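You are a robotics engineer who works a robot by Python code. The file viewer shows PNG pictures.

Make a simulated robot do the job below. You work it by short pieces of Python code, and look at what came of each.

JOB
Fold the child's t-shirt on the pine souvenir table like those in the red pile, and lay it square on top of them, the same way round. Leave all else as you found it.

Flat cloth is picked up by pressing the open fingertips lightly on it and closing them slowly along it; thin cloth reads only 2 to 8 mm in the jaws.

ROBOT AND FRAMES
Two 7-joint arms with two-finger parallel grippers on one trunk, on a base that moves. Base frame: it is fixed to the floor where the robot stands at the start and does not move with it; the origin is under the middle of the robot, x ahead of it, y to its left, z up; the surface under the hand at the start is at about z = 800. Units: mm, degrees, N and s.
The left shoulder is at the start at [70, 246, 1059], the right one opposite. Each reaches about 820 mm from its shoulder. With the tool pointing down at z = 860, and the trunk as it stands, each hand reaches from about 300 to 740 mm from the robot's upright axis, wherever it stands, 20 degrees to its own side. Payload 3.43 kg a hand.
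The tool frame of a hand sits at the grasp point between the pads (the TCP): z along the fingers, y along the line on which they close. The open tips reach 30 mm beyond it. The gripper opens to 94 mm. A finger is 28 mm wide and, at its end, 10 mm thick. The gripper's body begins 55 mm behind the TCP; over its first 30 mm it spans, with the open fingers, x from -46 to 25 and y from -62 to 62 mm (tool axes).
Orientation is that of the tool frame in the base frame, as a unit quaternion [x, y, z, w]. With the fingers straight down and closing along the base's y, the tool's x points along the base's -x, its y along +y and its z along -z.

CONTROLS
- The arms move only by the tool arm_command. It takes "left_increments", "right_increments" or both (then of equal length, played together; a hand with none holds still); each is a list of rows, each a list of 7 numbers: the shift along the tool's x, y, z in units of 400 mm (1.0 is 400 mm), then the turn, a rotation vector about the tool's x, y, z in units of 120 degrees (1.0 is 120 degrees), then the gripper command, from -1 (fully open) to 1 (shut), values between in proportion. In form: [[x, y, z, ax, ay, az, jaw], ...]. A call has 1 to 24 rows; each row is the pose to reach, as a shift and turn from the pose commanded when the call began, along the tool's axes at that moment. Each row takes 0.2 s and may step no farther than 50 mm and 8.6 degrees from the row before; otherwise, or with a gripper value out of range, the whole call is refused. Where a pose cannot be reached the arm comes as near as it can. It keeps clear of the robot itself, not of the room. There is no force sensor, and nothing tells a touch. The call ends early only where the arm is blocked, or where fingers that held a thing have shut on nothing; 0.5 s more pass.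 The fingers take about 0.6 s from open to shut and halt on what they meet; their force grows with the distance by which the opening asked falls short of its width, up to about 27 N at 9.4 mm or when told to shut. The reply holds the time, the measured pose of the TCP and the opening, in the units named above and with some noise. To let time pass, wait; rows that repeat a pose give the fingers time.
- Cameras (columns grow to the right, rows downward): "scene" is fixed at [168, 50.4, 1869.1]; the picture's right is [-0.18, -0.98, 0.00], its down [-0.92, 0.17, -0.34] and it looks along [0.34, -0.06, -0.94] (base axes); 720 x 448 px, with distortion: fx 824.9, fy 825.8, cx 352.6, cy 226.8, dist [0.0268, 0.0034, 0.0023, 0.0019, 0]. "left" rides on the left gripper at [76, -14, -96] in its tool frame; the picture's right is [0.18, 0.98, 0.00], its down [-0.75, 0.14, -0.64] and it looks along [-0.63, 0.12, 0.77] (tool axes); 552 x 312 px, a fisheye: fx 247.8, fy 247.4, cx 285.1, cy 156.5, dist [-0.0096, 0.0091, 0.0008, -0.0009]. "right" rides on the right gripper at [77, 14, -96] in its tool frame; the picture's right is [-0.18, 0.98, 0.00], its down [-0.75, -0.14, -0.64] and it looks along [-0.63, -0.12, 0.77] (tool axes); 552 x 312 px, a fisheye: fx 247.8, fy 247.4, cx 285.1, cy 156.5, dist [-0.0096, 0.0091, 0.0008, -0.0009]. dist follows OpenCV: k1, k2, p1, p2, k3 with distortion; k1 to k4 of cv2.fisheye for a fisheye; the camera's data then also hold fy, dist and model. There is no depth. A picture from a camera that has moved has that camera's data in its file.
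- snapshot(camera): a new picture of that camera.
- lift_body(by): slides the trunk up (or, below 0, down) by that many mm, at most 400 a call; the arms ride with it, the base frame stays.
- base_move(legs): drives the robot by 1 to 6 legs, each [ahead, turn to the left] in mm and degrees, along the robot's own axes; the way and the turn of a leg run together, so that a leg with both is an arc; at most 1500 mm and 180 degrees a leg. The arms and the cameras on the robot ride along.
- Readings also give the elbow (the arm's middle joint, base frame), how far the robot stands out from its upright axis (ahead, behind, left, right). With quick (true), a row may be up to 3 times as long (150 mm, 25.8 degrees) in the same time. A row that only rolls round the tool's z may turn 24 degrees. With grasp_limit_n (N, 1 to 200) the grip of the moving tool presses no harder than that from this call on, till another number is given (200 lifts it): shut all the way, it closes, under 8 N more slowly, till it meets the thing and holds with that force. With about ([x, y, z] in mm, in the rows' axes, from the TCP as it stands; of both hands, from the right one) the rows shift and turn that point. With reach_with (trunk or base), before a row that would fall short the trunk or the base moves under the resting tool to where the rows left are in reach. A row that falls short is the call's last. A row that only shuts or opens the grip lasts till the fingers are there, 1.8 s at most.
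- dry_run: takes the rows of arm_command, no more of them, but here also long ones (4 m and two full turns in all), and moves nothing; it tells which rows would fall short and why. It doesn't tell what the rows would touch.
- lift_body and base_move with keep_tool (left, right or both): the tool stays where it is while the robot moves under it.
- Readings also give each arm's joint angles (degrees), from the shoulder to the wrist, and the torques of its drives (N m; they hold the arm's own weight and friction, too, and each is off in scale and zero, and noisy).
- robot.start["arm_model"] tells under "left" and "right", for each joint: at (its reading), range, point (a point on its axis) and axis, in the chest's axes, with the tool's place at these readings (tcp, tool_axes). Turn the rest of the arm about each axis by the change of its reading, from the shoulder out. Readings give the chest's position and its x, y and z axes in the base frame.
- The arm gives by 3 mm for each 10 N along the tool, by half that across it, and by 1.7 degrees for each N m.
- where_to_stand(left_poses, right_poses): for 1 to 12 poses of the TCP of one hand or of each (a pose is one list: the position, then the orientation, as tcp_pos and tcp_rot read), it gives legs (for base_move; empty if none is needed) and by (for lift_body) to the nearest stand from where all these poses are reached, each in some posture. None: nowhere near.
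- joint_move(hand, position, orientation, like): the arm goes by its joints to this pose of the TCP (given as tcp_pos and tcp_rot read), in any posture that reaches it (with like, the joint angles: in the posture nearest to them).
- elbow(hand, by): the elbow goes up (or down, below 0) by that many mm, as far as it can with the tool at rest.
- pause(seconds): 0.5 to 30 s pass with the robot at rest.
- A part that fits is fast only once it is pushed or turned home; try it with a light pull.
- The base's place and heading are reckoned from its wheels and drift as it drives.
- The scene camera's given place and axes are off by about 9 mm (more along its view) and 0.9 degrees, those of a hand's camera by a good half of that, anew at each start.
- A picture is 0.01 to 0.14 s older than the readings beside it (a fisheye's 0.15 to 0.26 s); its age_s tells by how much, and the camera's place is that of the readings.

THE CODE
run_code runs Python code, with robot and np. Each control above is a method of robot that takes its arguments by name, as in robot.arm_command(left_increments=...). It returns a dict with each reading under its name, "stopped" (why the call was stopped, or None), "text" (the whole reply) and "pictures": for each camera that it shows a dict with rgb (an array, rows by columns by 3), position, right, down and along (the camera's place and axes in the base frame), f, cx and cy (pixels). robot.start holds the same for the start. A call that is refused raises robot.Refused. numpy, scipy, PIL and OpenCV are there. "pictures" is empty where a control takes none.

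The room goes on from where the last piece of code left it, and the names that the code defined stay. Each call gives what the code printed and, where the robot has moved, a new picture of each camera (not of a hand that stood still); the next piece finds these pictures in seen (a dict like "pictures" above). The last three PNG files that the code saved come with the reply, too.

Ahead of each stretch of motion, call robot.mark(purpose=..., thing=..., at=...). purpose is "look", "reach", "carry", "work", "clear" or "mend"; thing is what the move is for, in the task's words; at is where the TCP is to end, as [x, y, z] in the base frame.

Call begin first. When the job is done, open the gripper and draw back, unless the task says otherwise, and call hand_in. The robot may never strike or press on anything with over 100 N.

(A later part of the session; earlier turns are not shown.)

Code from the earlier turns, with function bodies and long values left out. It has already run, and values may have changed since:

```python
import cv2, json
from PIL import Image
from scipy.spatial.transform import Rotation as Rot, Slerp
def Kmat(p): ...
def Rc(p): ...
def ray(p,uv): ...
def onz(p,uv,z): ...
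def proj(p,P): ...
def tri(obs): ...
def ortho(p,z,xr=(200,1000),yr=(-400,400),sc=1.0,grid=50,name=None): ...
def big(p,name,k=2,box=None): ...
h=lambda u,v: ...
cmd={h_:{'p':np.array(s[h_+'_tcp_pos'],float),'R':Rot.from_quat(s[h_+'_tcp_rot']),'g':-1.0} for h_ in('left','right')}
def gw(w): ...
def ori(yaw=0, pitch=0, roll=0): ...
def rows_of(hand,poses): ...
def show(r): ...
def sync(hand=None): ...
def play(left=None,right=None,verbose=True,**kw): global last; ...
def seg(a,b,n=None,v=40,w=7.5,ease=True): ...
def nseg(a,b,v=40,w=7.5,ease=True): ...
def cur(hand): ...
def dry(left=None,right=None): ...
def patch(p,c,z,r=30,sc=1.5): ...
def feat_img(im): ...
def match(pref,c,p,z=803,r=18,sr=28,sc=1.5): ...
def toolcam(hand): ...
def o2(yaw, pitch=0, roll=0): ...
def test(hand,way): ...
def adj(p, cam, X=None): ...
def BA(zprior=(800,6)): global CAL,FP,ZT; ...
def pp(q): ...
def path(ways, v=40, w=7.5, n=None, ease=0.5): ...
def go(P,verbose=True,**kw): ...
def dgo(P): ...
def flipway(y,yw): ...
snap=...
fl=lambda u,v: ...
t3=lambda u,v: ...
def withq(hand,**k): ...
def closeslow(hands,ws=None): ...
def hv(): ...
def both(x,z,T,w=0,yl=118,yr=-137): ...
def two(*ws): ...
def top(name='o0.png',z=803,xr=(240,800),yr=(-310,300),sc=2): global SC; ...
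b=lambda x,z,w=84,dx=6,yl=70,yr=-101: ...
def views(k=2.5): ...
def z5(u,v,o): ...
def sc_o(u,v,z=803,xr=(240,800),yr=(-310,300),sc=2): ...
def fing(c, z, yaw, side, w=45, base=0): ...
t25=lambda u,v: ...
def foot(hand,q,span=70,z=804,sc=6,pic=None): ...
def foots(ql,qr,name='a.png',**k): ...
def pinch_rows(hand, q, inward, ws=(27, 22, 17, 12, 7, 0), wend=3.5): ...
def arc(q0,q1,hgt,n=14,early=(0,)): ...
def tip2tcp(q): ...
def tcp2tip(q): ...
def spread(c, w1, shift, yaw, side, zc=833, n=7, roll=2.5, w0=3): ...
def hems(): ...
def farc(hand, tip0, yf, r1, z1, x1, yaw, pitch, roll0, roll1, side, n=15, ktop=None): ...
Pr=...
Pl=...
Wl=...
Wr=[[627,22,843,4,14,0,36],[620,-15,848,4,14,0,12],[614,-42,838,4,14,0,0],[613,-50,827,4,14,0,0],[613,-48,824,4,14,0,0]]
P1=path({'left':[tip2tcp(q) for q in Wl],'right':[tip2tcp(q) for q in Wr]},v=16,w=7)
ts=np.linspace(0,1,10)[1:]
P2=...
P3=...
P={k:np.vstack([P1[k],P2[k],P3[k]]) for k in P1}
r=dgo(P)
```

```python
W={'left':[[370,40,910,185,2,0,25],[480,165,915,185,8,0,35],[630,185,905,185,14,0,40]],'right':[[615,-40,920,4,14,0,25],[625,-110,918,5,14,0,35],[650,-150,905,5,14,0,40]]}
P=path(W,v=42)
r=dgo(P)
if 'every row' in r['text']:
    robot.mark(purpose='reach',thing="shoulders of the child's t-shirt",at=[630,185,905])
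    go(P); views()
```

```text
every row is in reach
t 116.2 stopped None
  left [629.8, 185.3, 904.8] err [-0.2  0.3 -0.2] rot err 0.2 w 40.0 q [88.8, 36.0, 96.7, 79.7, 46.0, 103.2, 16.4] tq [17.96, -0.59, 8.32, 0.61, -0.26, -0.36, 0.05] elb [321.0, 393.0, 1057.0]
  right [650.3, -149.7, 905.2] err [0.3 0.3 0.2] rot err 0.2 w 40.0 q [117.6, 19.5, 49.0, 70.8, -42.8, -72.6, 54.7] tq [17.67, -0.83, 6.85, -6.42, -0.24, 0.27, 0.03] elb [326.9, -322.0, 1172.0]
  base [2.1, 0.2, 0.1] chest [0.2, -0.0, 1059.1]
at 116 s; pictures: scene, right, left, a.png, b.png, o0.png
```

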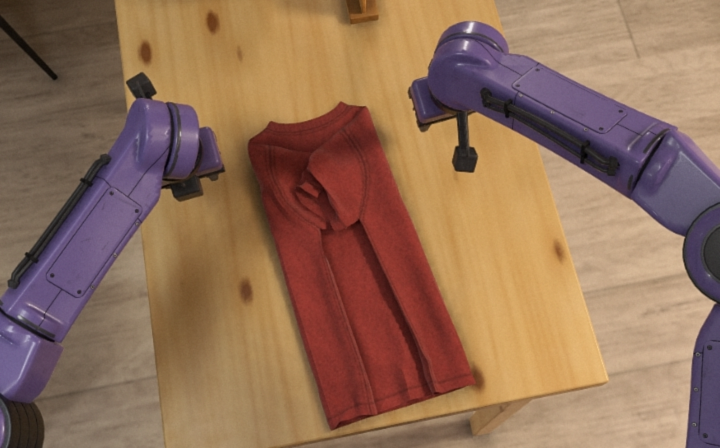

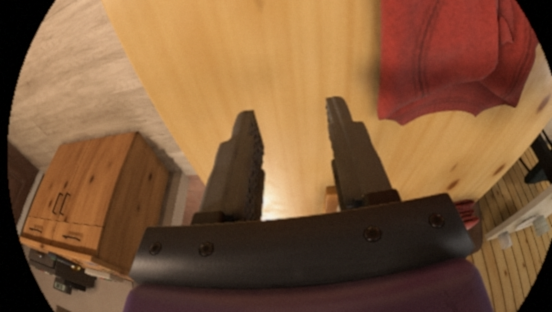

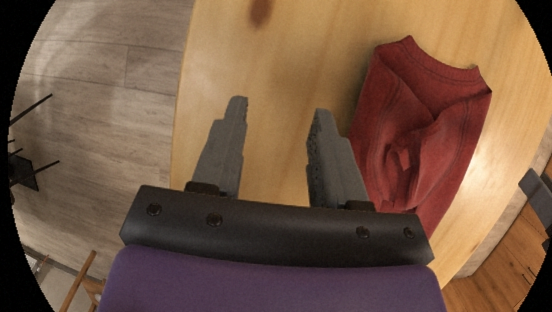

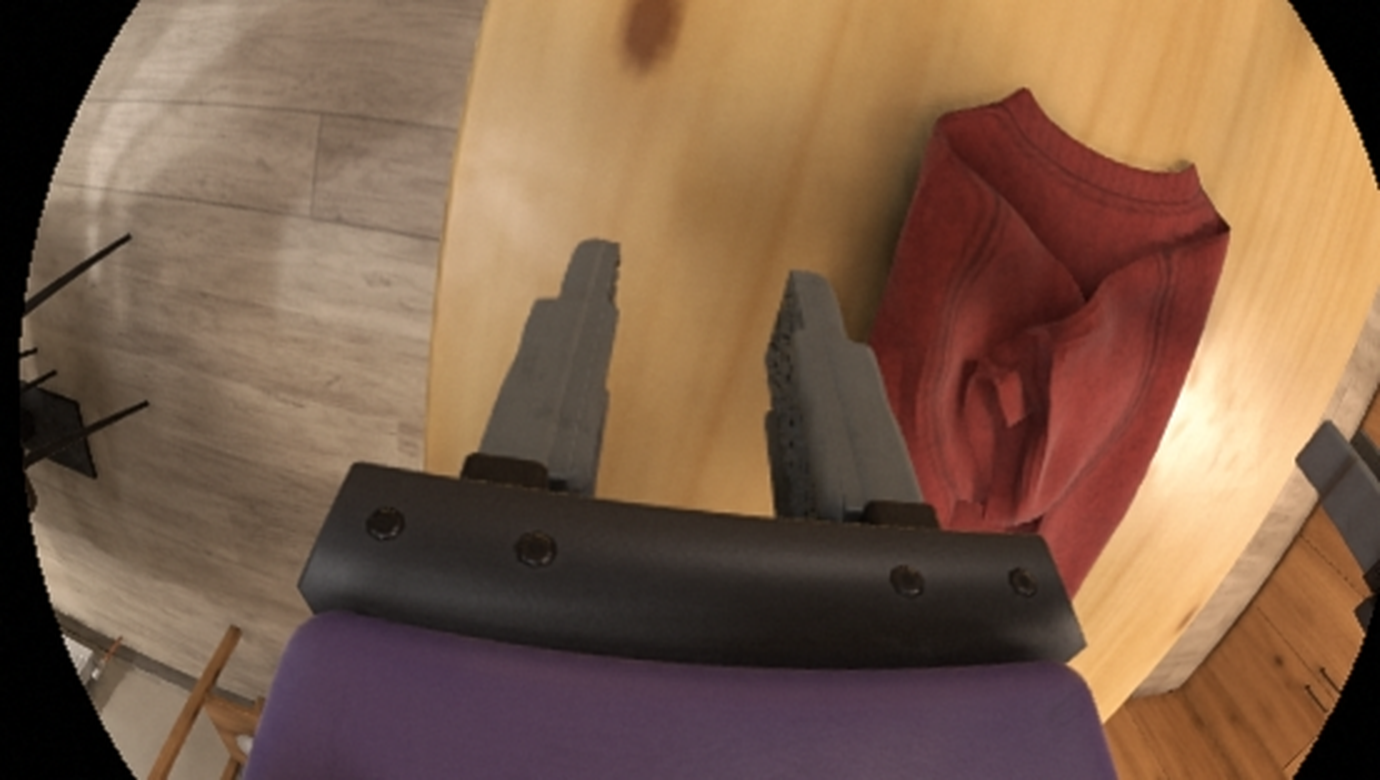

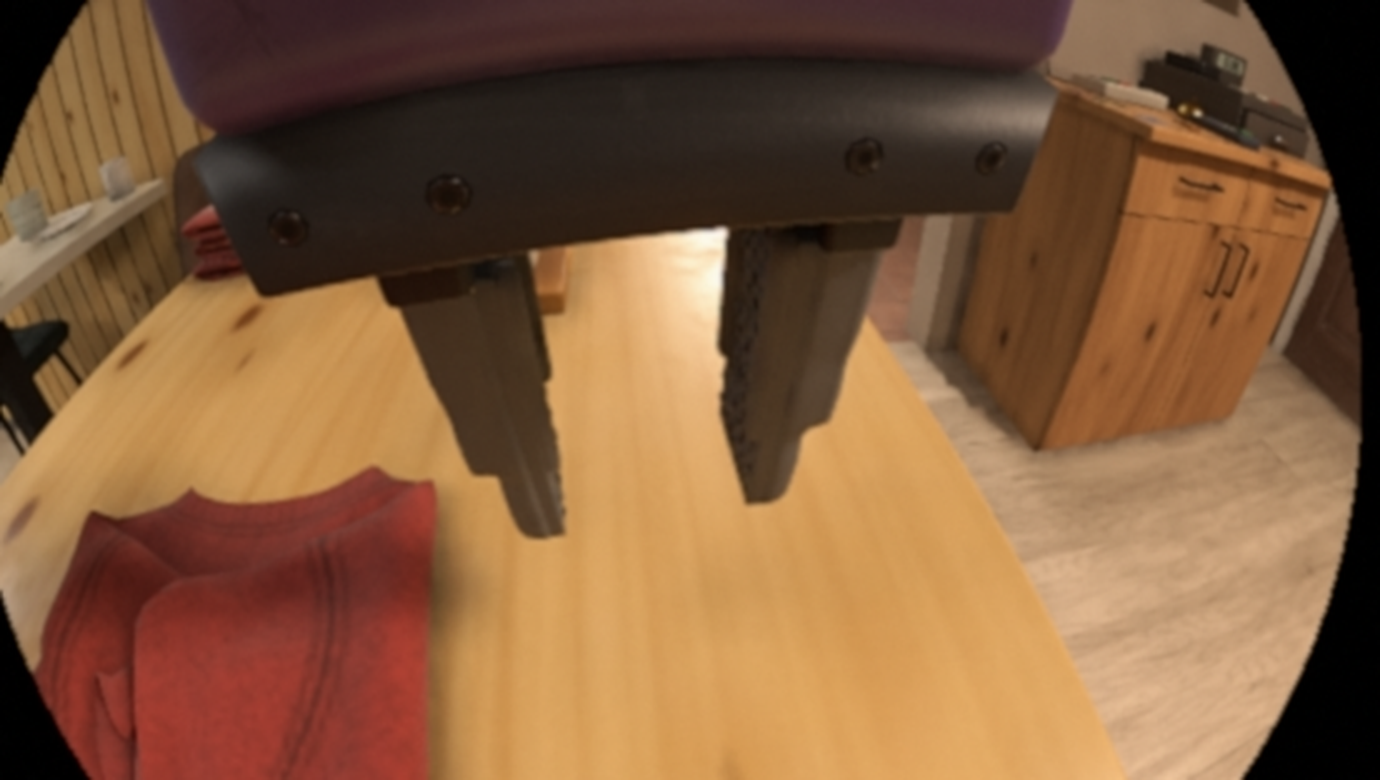

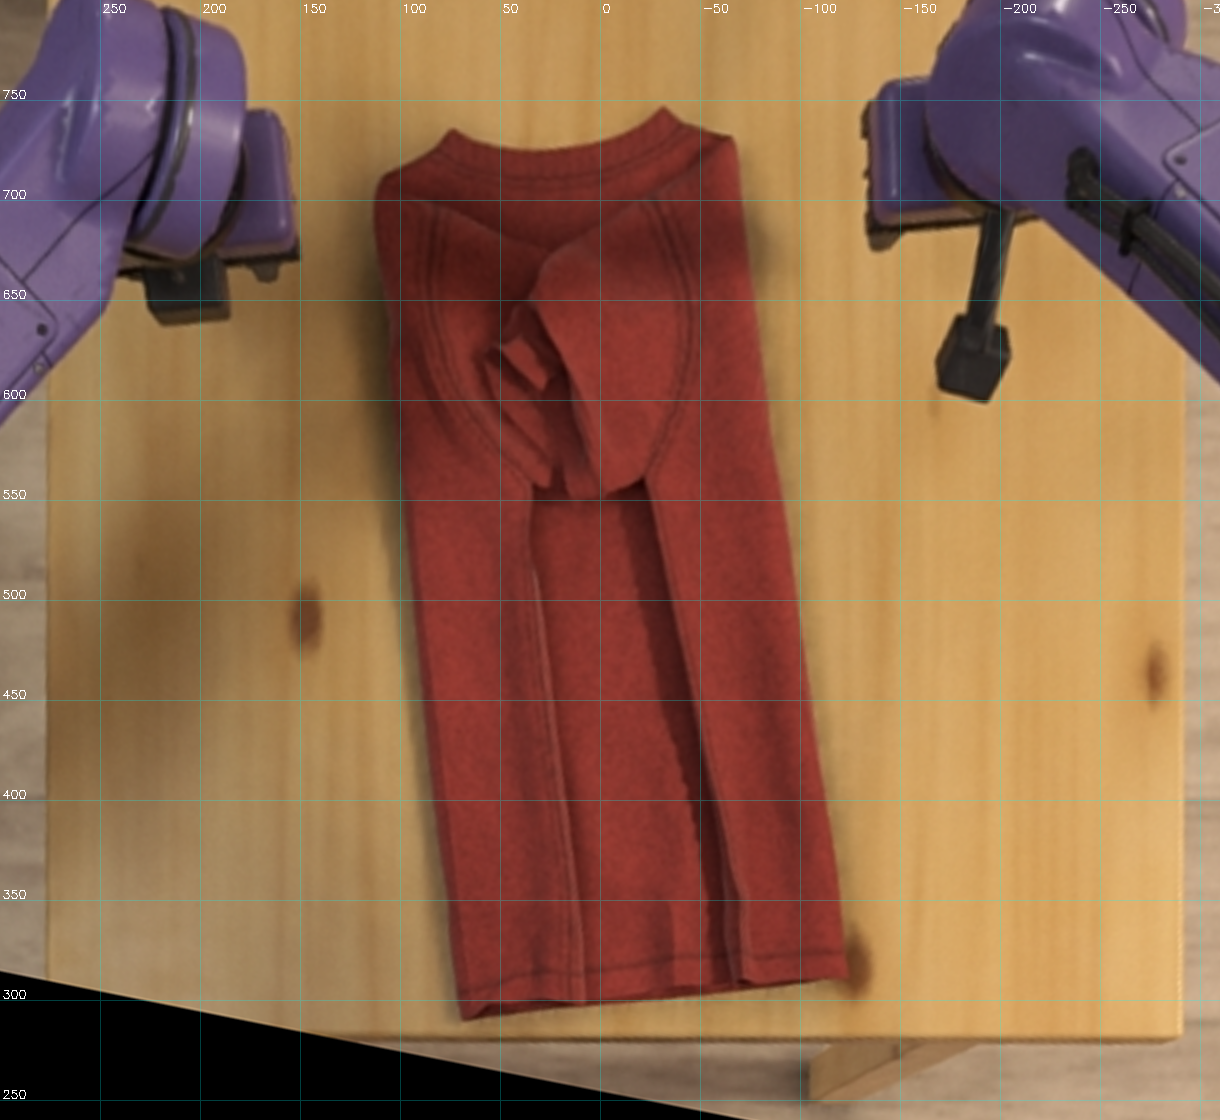

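```python
La=adj(snap('left',8),'left');Ra=adj(snap('right',8),'right'); SC=adj(snap('scene',8),'scene')
rowsim=[]
for z in(815,828):
    rowsim.append(np.hstack([ortho(p,z,(520,750),(-90,125),2.5,grid=20)[:575,:537] for p in(SC,La,Ra)]))
Image.fromarray(np.vstack(rowsim)).save('a.png')
big(La,'b.png',8,(335,25,505,225))
```

```text
at 116 s; pictures: a.png, b.png
```

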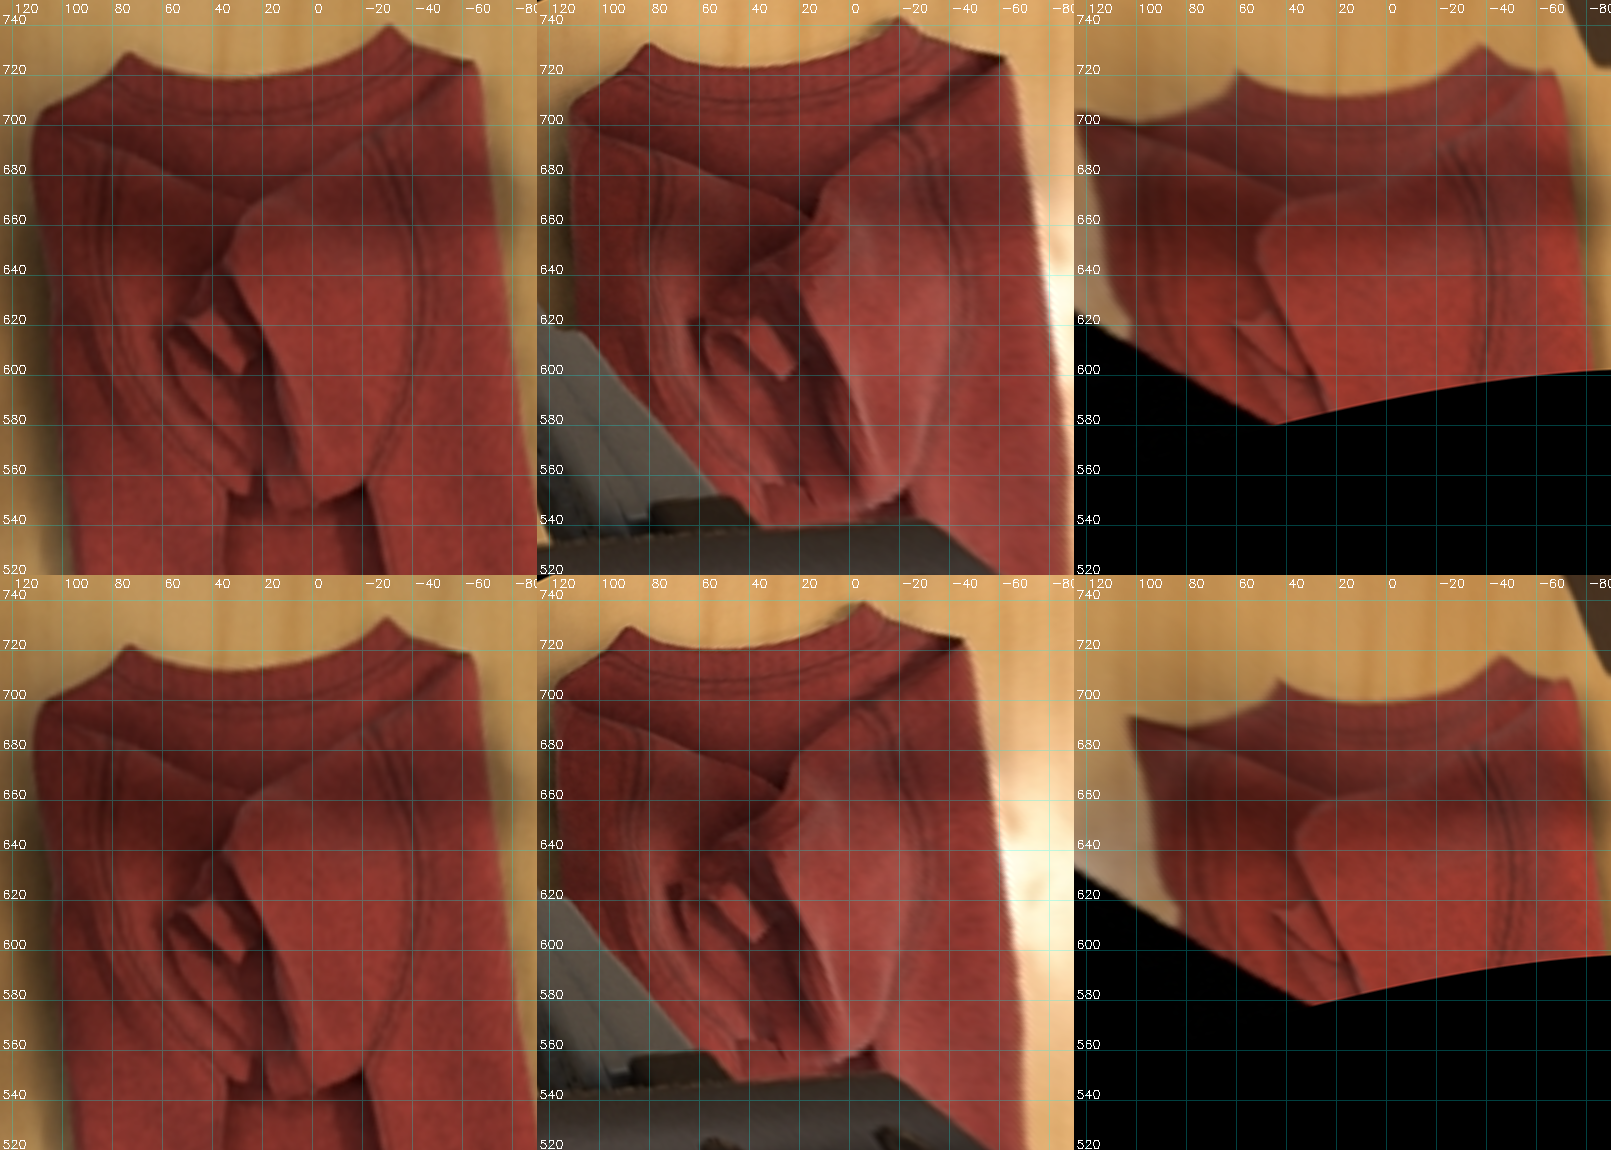

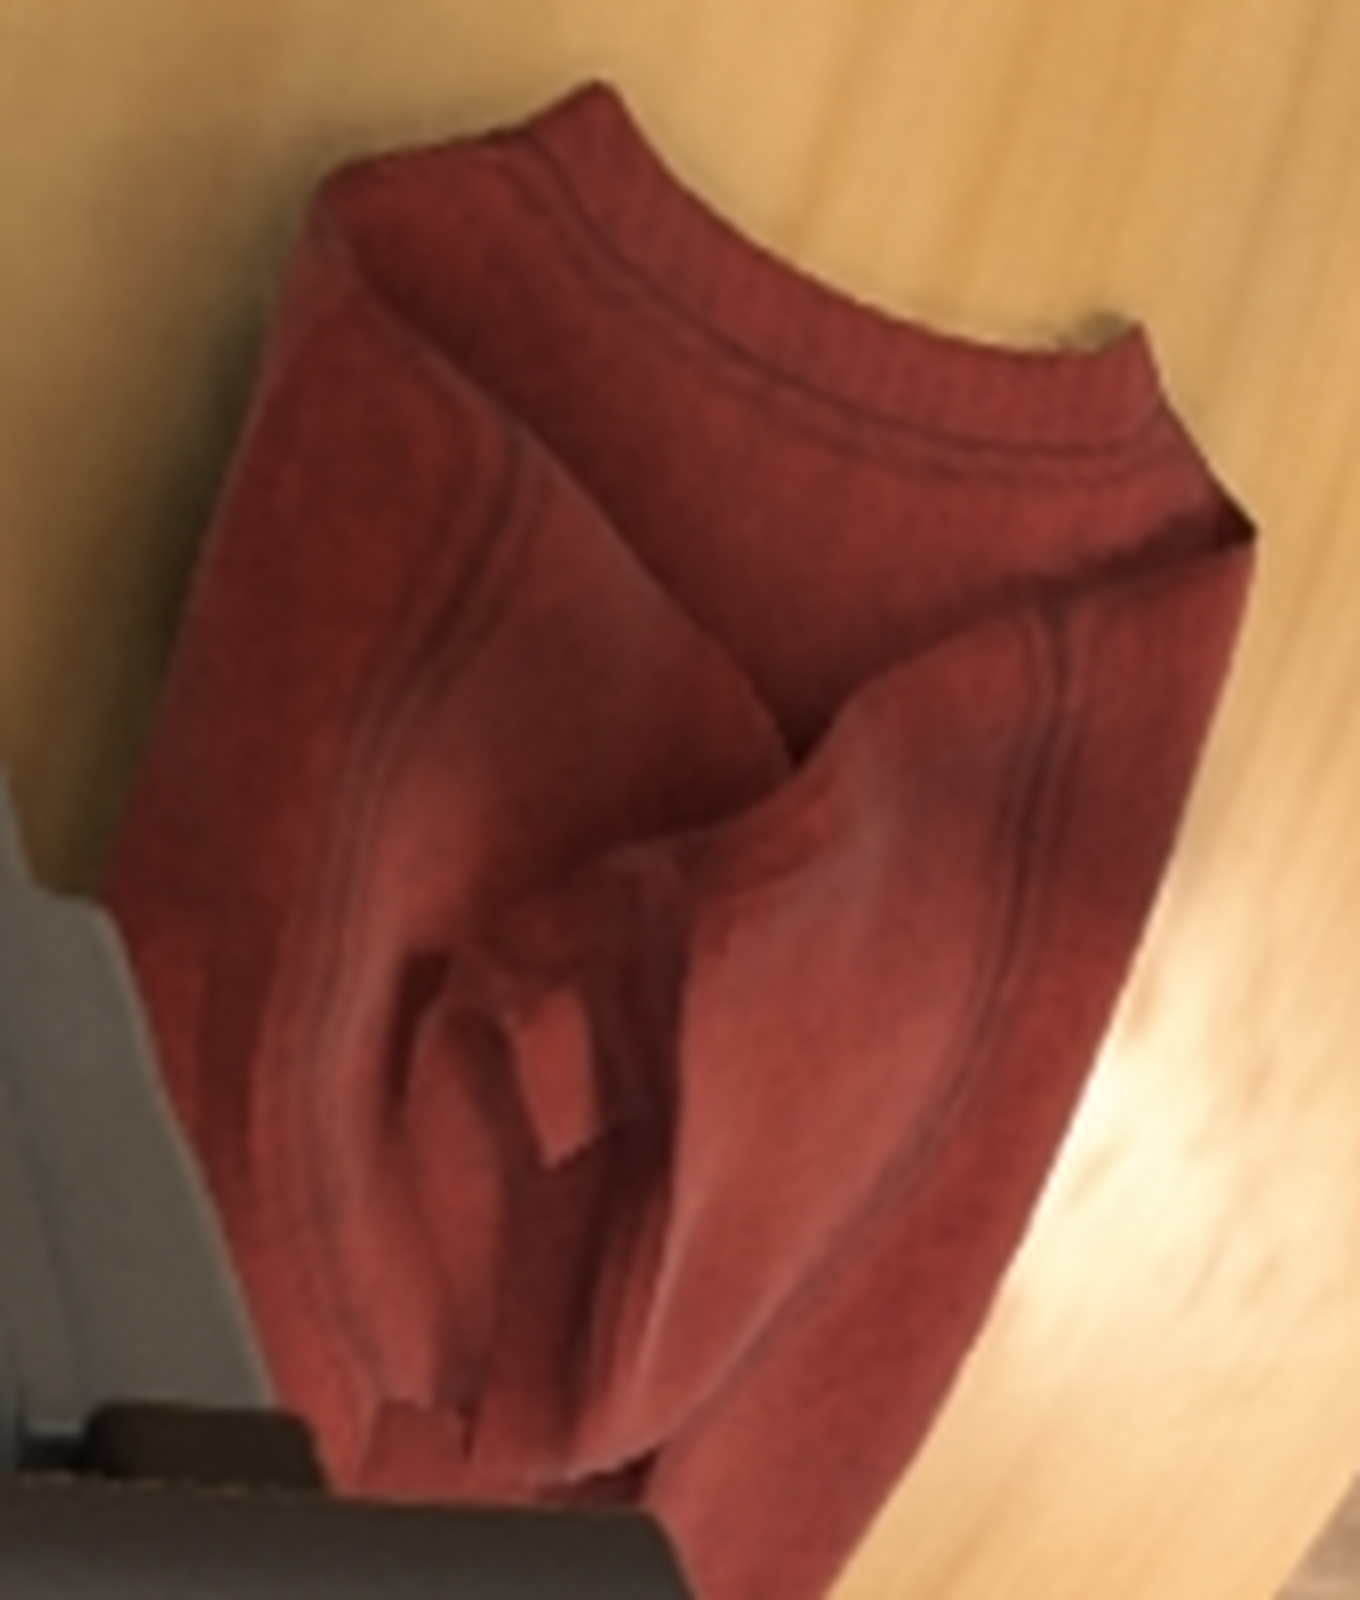

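```python
Z=np.array([0,0,1.])
phi=np.radians(6.4); E=np.array([np.cos(phi),np.sin(phi),0]); N=np.array([-np.sin(phi),np.cos(phi),0])
def rot(ax,deg): return Rot.from_rotvec(np.radians(deg)*np.array(ax)/np.linalg.norm(ax))
def frame(zax,yax):
    zax=zax/np.linalg.norm(zax); yax=yax-zax*(yax@zax); yax/=np.linalg.norm(yax)
    return Rot.from_matrix(np.c_[np.cross(yax,zax),yax,zax])
def tippose(tip,R,w): return (np.array(tip)-30*R.apply(Z),R,gw(w))
def plan_half(side,corner,sgn,alpha=55,tilt=18,lean0=5.5,lean1=28,w0=36,hem=None,n=18,slide=4,rtop=.94,zend=822):
    a=np.radians(alpha); d=np.cos(a)*E+np.sin(a)*side*N; g=-np.sin(a)*E+np.cos(a)*side*N   # g: along the hinge, toward the side edge
    up=np.cos(np.radians(tilt))*Z+np.sin(np.radians(tilt))*g
    hax=np.cross(Z,d)            # rotation about hax takes Z toward d
    Rv=frame(-up,sgn*d); R0=rot(hax,lean0)*Rv
    c=np.array([*corner,0.]); tip0=c+d*(2-w0/2)-g*slide; tip0[2]=804.5+13.3*np.sin(np.radians(tilt))-w0/2*np.sin(np.radians(lean0))
    tip1=tip0-d*(w0-5)/2; tip1[2]=804.5+13.3*np.sin(np.radians(tilt))
    hm=np.array([*hem,0.]); rel=tip1-c; tipE=hm-E*(rel@E)+N*(rel@N); tipE[2]=zend
    mid=(tip1+tipE)/2; r=(tip1-tipE)@E/2; out=[]
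    for t in np.linspace(0,1,n+1)[1:]:
        u=0.6*t+0.4*(0.5-0.5*np.cos(np.pi*t)); th=np.pi*u; f=(1-np.cos(th))/2
        rr=1-(1-rtop)*np.sin(th)**2
        p=mid+E*r*rr*np.cos(th)+N*((tipE-tip1)@N)*(f-.5); p[2]=tip1[2]+(zend-tip1[2])*u+r*rr*np.sin(th)
        R=rot(N,-180*u)*rot(hax,lean0+(180-lean1-lean0)*u)*Rv
        out.append(tippose(p,R,0))
    return dict(tip0=tip0,tip1=tip1,R0=R0,d=d,g=g,fold=out,w0=w0,tipE=tipE)
def steps(hand,L):
    prev=cur(hand); m=[0,0]
    for b in L: m=[max(m[0],np.linalg.norm(b[0]-prev[0])),max(m[1],np.degrees((b[1]*prev[1].inv()).magnitude()))]; prev=b
    return np.round(m,1)
HP={}
for hand,side,corner,hem in(('left',1,(708,111),(290,69)),('right',-1,(728,-67),(312,-124))):
    for sgn in(1,-1):
        H=plan_half(side,corner,sgn,hem=hem,n=14); HP[hand,sgn]=H
        ap=seg(cur(hand),tippose(H['tip0']+[0,0,30],H['R0'],36),n=5)+[tippose(H['tip0'],H['R0'],36)]
        cams=[(p+R.apply([76,0,-96])).round() for p,R,_ in([ap[-1]]+H['fold'][6::7])]
        print(hand,sgn,'turn',round(np.degrees((H['R0']*cmd[hand]['R'].inv()).magnitude())),'tip0',H['tip0'].round(),'tipE',H['tipE'].round(),'cams',cams)
        dry(**{hand:ap+H['fold']})
```

```text
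left 1 turn 149 tip0 [704.  95. 807.] tipE [308.  43. 822.] cams [array([611., 156., 903.]), array([468., 200., 962.]), array([361., 150., 907.])]
left hand would fall short: row 19, 20 (row 19: joint 4 at its end (1 is at the shoulder); short by 9.0 mm and 2.0 degrees; the last pose is in reach with the trunk moved by 50.0 mm; with reach_with the robot looks for a place from which the rows are in reach)
left -1 turn 34 tip0 [704.  95. 807.] tipE [308.  43. 822.] cams [array([740.,  91., 950.]), array([ 464.,  154., 1107.]), array([238.,  71., 949.])]
left hand would fall short: row 19, 20 (row 19: joint 4 at its end (1 is at the shoulder); short by 9.0 mm and 2.0 degrees; the last pose is in reach with the trunk moved by 50.0 mm; with reach_with the robot looks for a place from which the rows are in reach)
right 1 turn 147 tip0 [720. -52. 807.] tipE [324. -94. 822.] cams [array([755., -41., 950.]), array([ 500., -166., 1107.]), array([ 262., -138.,  949.])]
every row is in reach
right -1 turn 37 tip0 [720. -52. 807.] tipE [324. -94. 822.] cams [array([ 643., -133.,  903.]), array([ 514., -210.,  962.]), array([ 400., -187.,  907.])]
every row is in reach
at 116 s; pictures: scene
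```

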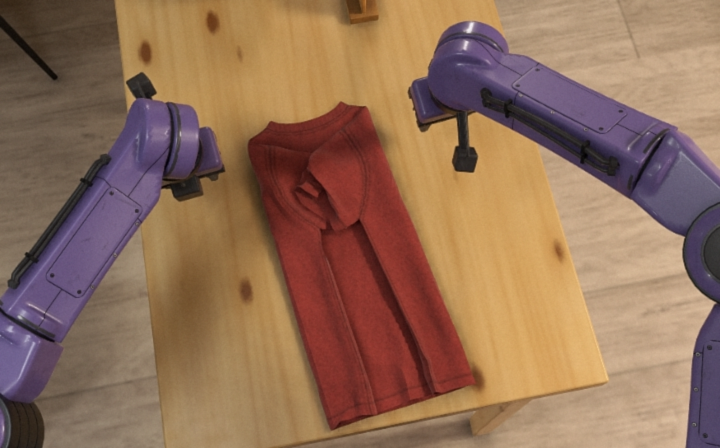

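```python
for ln in(22,16,10):
    HL=plan_half(1,(708,111),-1,hem=(290,69),n=14,lean1=ln); HR=plan_half(-1,(728,-67),-1,hem=(312,-124),n=14,lean1=25)
    mk=lambda hand,H:seg(cur(hand),tippose(H['tip0']+[0,0,32],H['R0'],36),n=5)+[tippose(H['tip0'],H['R0'],36)]+H['fold']
    r=dry(left=mk('left',HL),right=mk('right',HR))
    if 'every row' in r['text']: break
print(ln)
def footR(hand,pose,w,span=60,z=808,sc=7):
    p=adj(snap(hand),hand); pos,R,_=pose; c=(pos+30*R.apply(Z))[:2]; xr=(c[0]-span,c[0]+span); yr=(c[1]-span,c[1]+span)
    im=ortho(p,z,xr,yr,sc,grid=20)
    for sg in(1,-1):
        pts=np.array([[13.5,sg*w/2,30],[-13.5,sg*w/2,30],[-13.5,sg*(w/2+10),30],[13.5,sg*(w/2+10),30]])
        W=R.apply(pts)+pos; px=np.c_[(yr[1]-W[:,1])*sc,(xr[1]-W[:,0])*sc].round().astype(np.int32)
        cv2.polylines(im,[px],True,(0,255,0),1)
        k=np.argmin(W[:,2]); cv2.circle(im,tuple(int(v) for v in px[k]),4,(255,255,0),-1)
    return im[:2*span*sc-2,:2*span*sc-2]
if 'every row' in r['text']:
    robot.mark(purpose='reach',thing="shoulder corners of the child's t-shirt",at=tippose(HL['tip0'],HL['R0'],0)[0].round().tolist())
    play(left=seg(cur('left'),tippose(HL['tip0']+[0,0,36],HL['R0'],36),n=7),right=seg(cur('right'),tippose(HR['tip0']+[0,0,36],HR['R0'],36),n=7))
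    Image.fromarray(np.hstack([footR('left',tippose(HL['tip0'],HL['R0'],36),36),footR('right',tippose(HR['tip0'],HR['R0'],36),36)])).save('o1.png'); hv()
```

```text
every row is in reach
22
t 118.3 stopped None
  left [697.0, 101.8, 871.1] err [-0.  -0.1 -0.2] rot err 0.2 w 37.1 q [84.9, 16.4, 99.8, 49.5, 58.7, 88.9, -21.7] tq [21.23, -1.01, 6.48, 0.92, 0.09, -0.33, -0.03] elb [355.0, 300.0, 1038.0]
  right [715.1, -60.5, 871.3] err [-0.2  0.   0. ] rot err 0.2 w 37.1 q [91.9, -7.0, 65.4, 11.1, -27.4, -87.0, -0.2] tq [20.14, 0.24, 2.4, -4.44, 0.18, 0.3, 0.04] elb [354.0, -184.0, 1056.0]
  base [2.1, 0.2, 0.1] chest [0.2, -0.1, 1058.5]
Traceback (most recent call last):
  File "code54", line 20, in <module>
    Image.fromarray(np.hstack([footR('left',tippose(HL['tip0'],HL['R0'],36),36),footR('right',tippose(HR['tip0'],HR['R0'],36),36)])).save('o1.png'); hv()
                               ~~~~~^^^^^^^^^^^^^^^^^^^^^^^^^^^^^^^^^^^^^^^^^^^
  File "code54", line 10, in footR
    im=ortho(p,z,xr,yr,sc,grid=20)
  File "code2", line 42, in ortho
    for x in range(int(np.ceil(xr[0]/grid))*grid,xr[1],grid):
             ~~~~~^^^^^^^^^^^^^^^^^^^^^^^^^^^^^^^^^^^^^^^^^^
TypeError: 'numpy.float64' object cannot be interpreted as an integer
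at 118 s; pictures: scene, right, left
```

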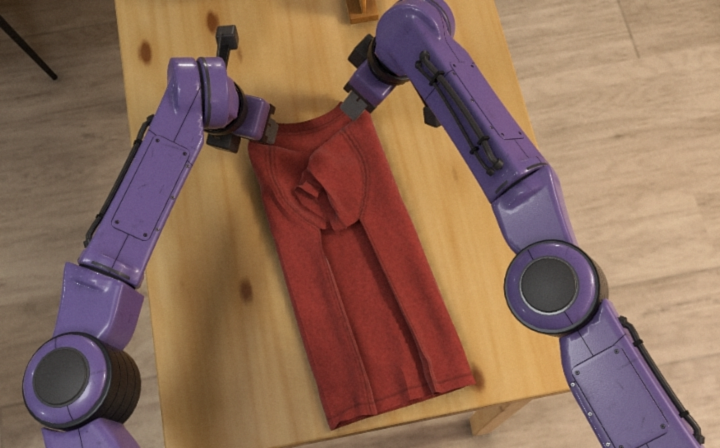

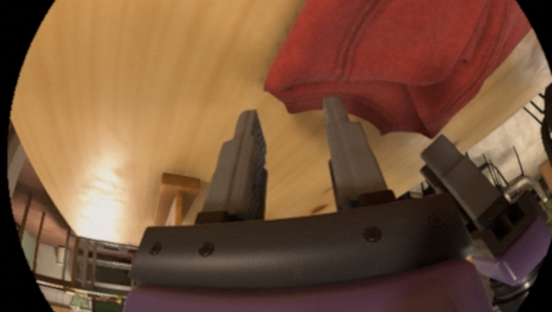

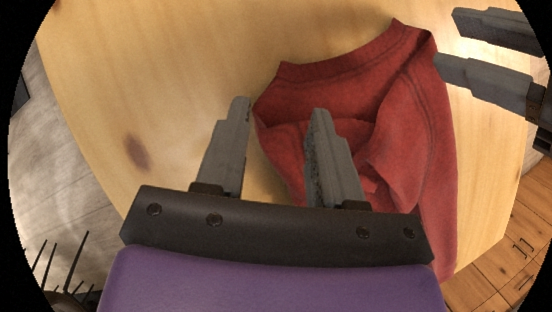

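```python
def footR(hand,pose,w,span=60,z=808,sc=7):
    p=adj(snap(hand),hand); pos,R,_=pose; c=[int(round(v)) for v in (pos+30*R.apply(Z))[:2]]; xr=(c[0]-span,c[0]+span); yr=(c[1]-span,c[1]+span)
    im=ortho(p,z,xr,yr,sc,grid=20)
    for sg in(1,-1):
        pts=np.array([[13.5,sg*w/2,30],[-13.5,sg*w/2,30],[-13.5,sg*(w/2+10),30],[13.5,sg*(w/2+10),30]])
        W=R.apply(pts)+pos; px=np.c_[(yr[1]-W[:,1])*sc,(xr[1]-W[:,0])*sc].round().astype(np.int32)
        cv2.polylines(im,[px],True,(0,255,0),1)
        k=np.argmin(W[:,2]); cv2.circle(im,tuple(int(v) for v in px[k]),4,(255,255,0),-1)
    return im[:2*span*sc-2,:2*span*sc-2]
Image.fromarray(np.hstack([footR('left',tippose(HL['tip0'],HL['R0'],36),36,z=812),footR('right',tippose(HR['tip0'],HR['R0'],36),36)])).save('o1.png'); hv()
La=adj(snap('left'),'left');Ra=adj(snap('right'),'right')
print(tri([(La,(433,33)),(Ra,(264,83))]), tri([(La,(253,108)),(Ra,(432,138))]))
```

```text
(array([724.86834319, -68.18800975, 808.54413507]), [2.2, 2.2]) (array([704.34942384, 110.40232696, 819.26879335]), [7.8, 7.8])
at 118 s; pictures: o1.png, a.png, b.png
```

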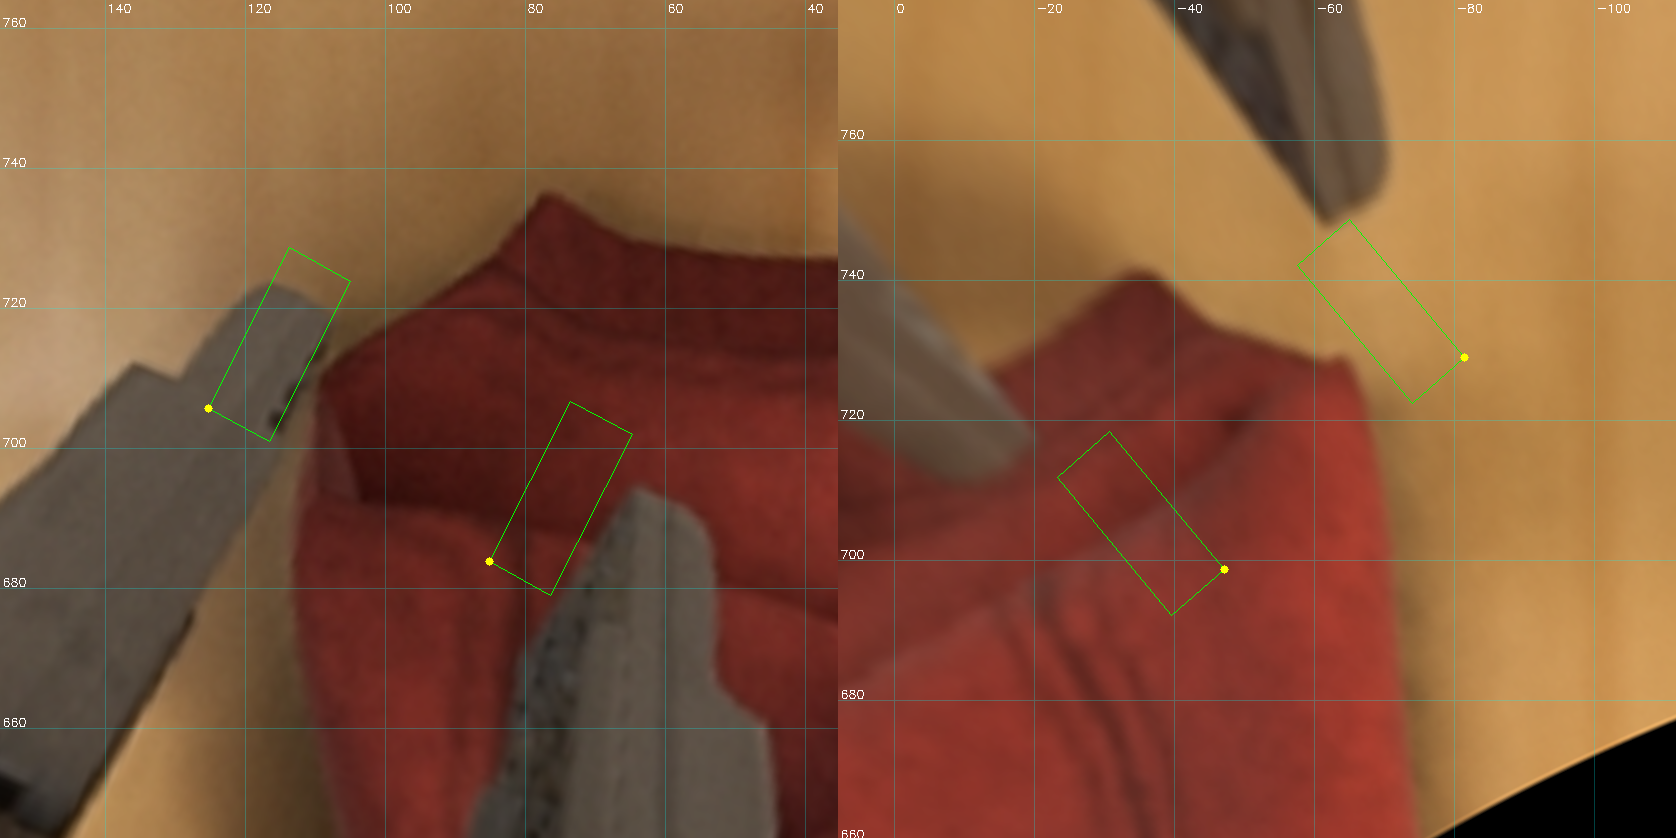

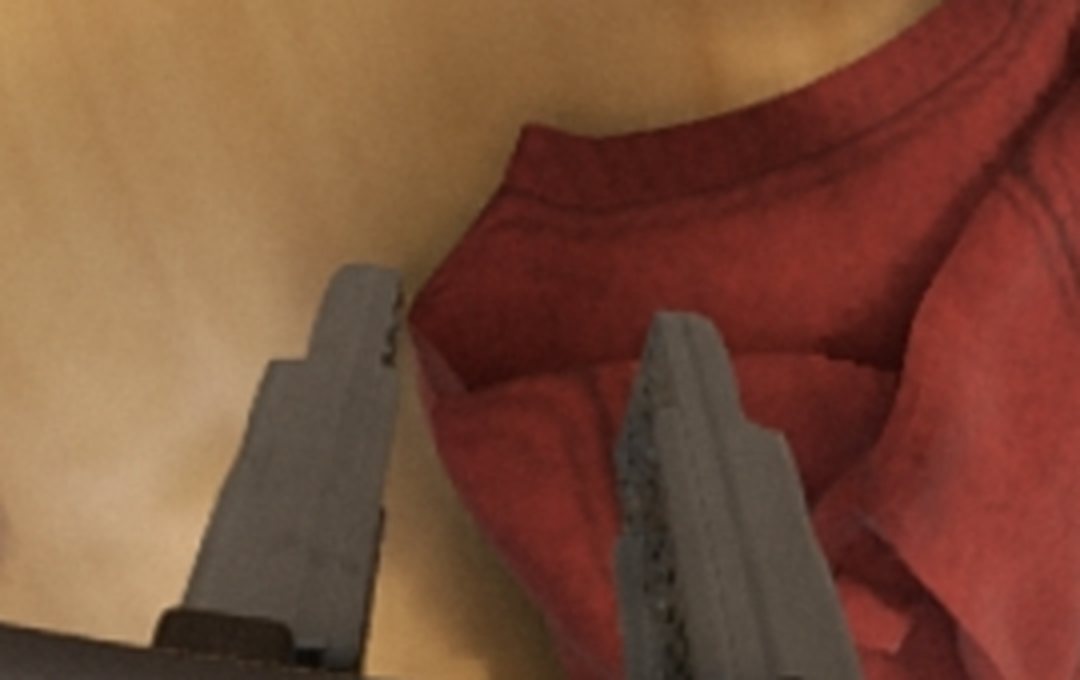

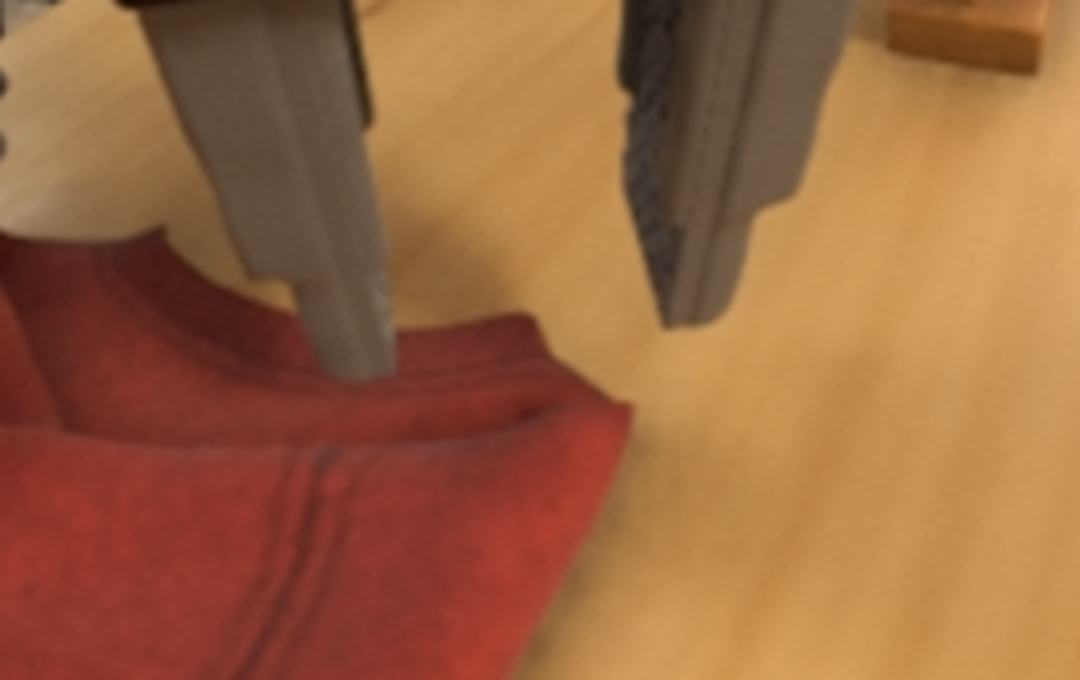

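```python
HL=plan_half(1,np.array([708,111])-9*E[:2]+2*N[:2],-1,hem=np.array([290,69])+9*E[:2]+2*N[:2],n=20,lean1=22,alpha=57)
HR=plan_half(-1,np.array([728,-67])-5*E[:2]-1*N[:2],-1,hem=np.array([312,-124])+5*E[:2]-1*N[:2],n=20,lean1=25,alpha=57,tilt=19)
def pinchR(hand,H,press=2.5,ws=(31,26,21,16,11,6,0)):
    L=seg(cur(hand),tippose(H['tip0']-[0,0,press],H['R0'],H['w0']),n=4)
    for w in ws:
        t=(H['w0']-max(w,5))/(H['w0']-5); tip=H['tip0']+(H['tip1']-H['tip0'])*t
        L.append(tippose(tip-[0,0,press],H['R0'],w))
    return L
a,b_=pinchR('left',HL),pinchR('right',HR)
r=dry(left=a+HL['fold'][1::2],right=b_+HR['fold'][1::2])
if 'every row' in r['text']:
    robot.mark(purpose='work',thing="pinch the shoulder corners of the child's t-shirt",at=a[-1][0].round().tolist())
    play(left=a,right=b_); hv()
```

```text
every row is in reach
t 121.3 stopped None
  left [680.5, 88.6, 836.1] err [-0.7 -0.   1.6] rot err 0.2 w 3.6 q [80.9, 18.0, 99.3, 55.6, 56.6, 85.3, -13.7] tq [18.71, -0.01, 5.97, 1.1, -0.06, -0.16, 0.07] elb [351.9, 308.0, 1019.0]
  right [700.4, -50.5, 836.5] err [-0.  -0.5  1.9] rot err 0.2 w 3.2 q [93.8, 3.7, 65.1, 35.4, -37.4, -72.6, 7.3] tq [17.93, -0.54, 4.21, -3.09, 0.03, 0.26, 0.11] elb [361.0, -238.0, 1066.0]
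  base [2.1, 0.2, 0.1] chest [-0.5, -0.1, 1059.4]
at 121 s; pictures: scene, right, left, a.png, b.png
```

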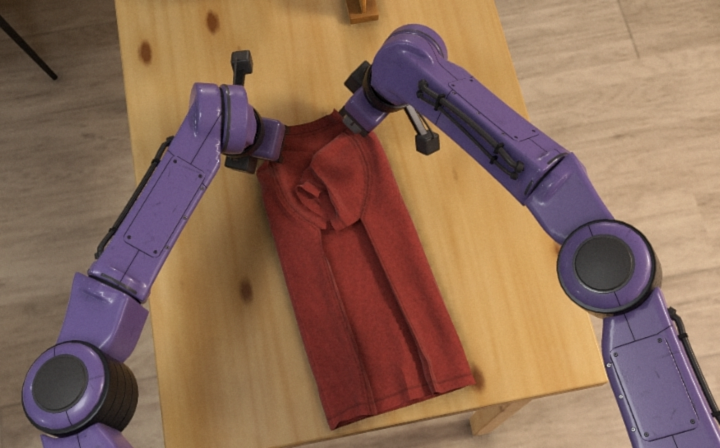

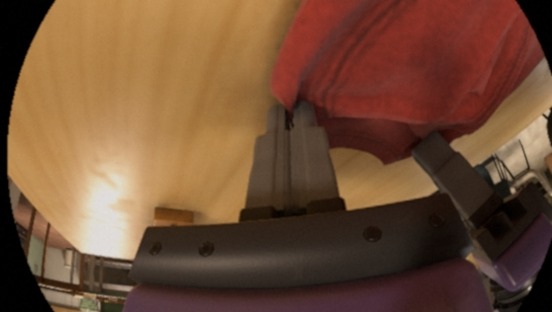

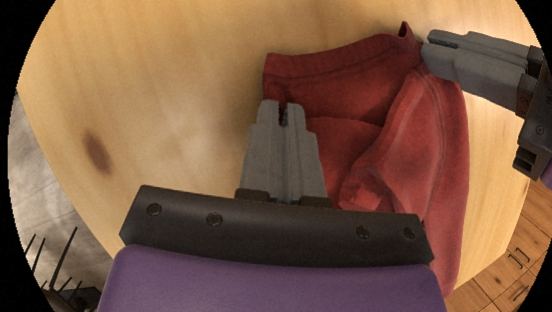

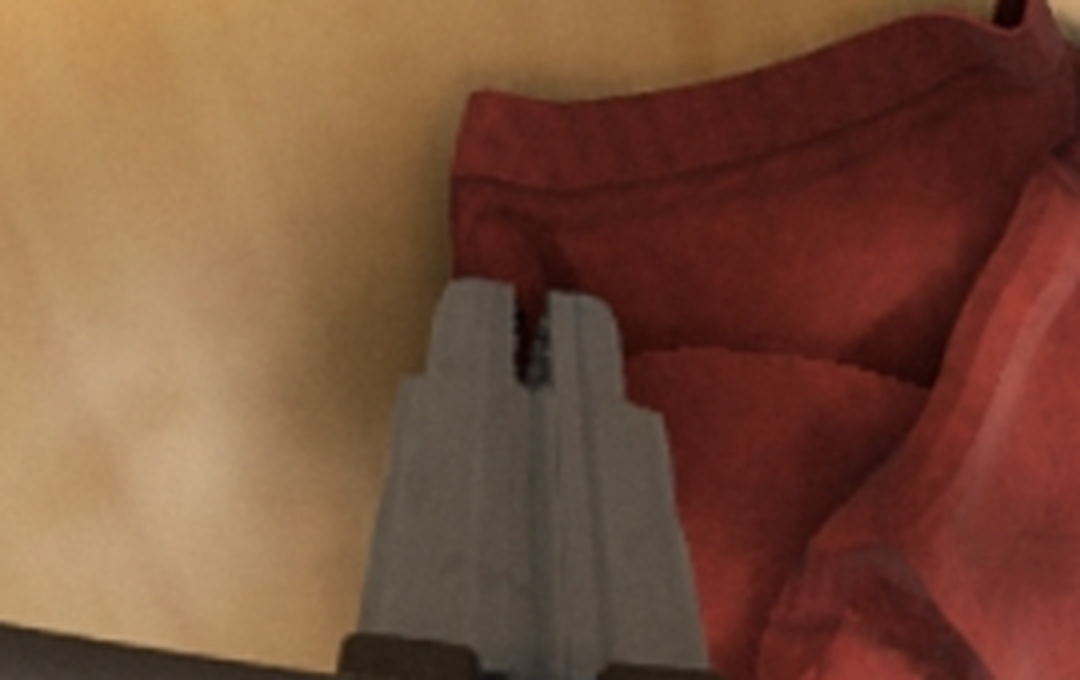

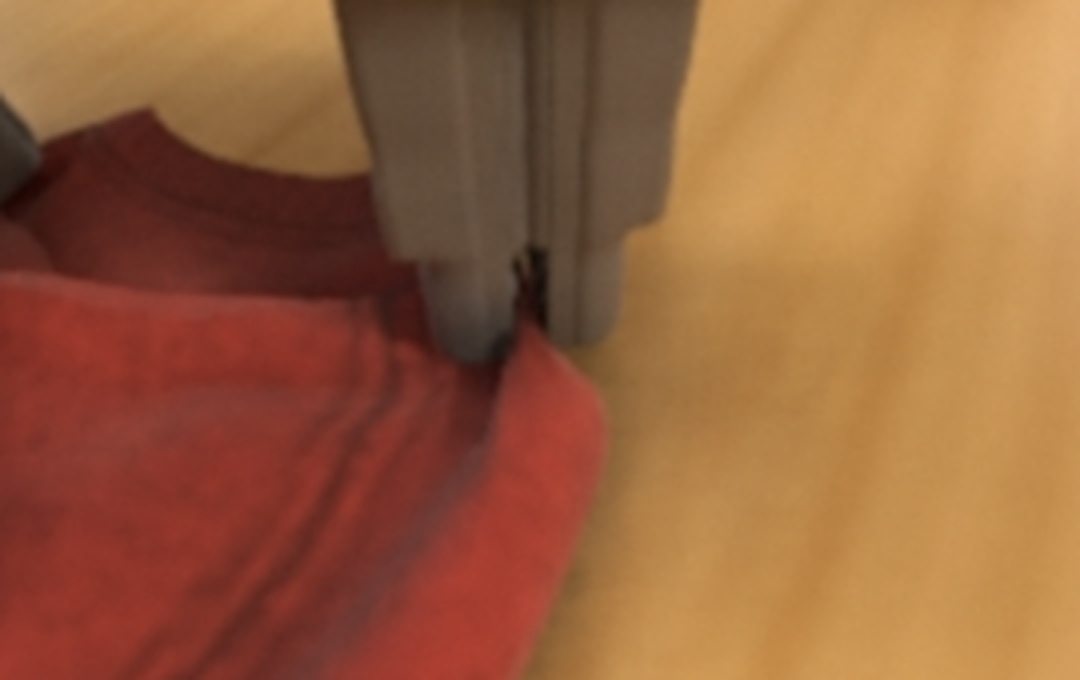

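```python
robot.mark(purpose='work',thing="fold the child's t-shirt in half",at=HL['fold'][-1][0].round().tolist())
a,b_=HL['fold'][:9],HR['fold'][:9]
print(steps('left',a),steps('right',b_))
r=dry(left=a,right=b_)
if 'every row' in r['text']:
    play(left=a,right=b_,quick=True); big(snap('left'),'a.png',2.5); big(snap('right'),'b.png',2.5); big(snap('scene'),'o0.png',4,(200,60,560,440))
```

```text
[30.9  9.7] [31.7  9.6]
every row is in reach
t 123.8 stopped None
  left [525.0, 93.7, 996.4] err [-0.4 -0.1  0.2] rot err 0.3 w 3.4 q [56.5, 60.2, 127.0, 114.3, 104.0, 41.9, -47.1] tq [13.35, 2.25, 8.79, 1.44, 0.38, -0.52, -0.05] elb [217.0, 486.0, 982.0]
  right [547.0, -91.8, 999.3] err [ 0.6 -0.  -0.1] rot err 0.3 w 3.1 q [79.4, 57.3, 101.9, 100.2, -20.1, -49.6, -52.8] tq [14.35, -0.08, 10.22, -0.54, 0.56, 0.53, 0.1] elb [249.0, -474.0, 1031.0]
  base [2.1, 0.2, 0.1] chest [0.4, 0.0, 1058.0]
at 125 s; pictures: scene, right, left, a.png, b.png, o0.png
```

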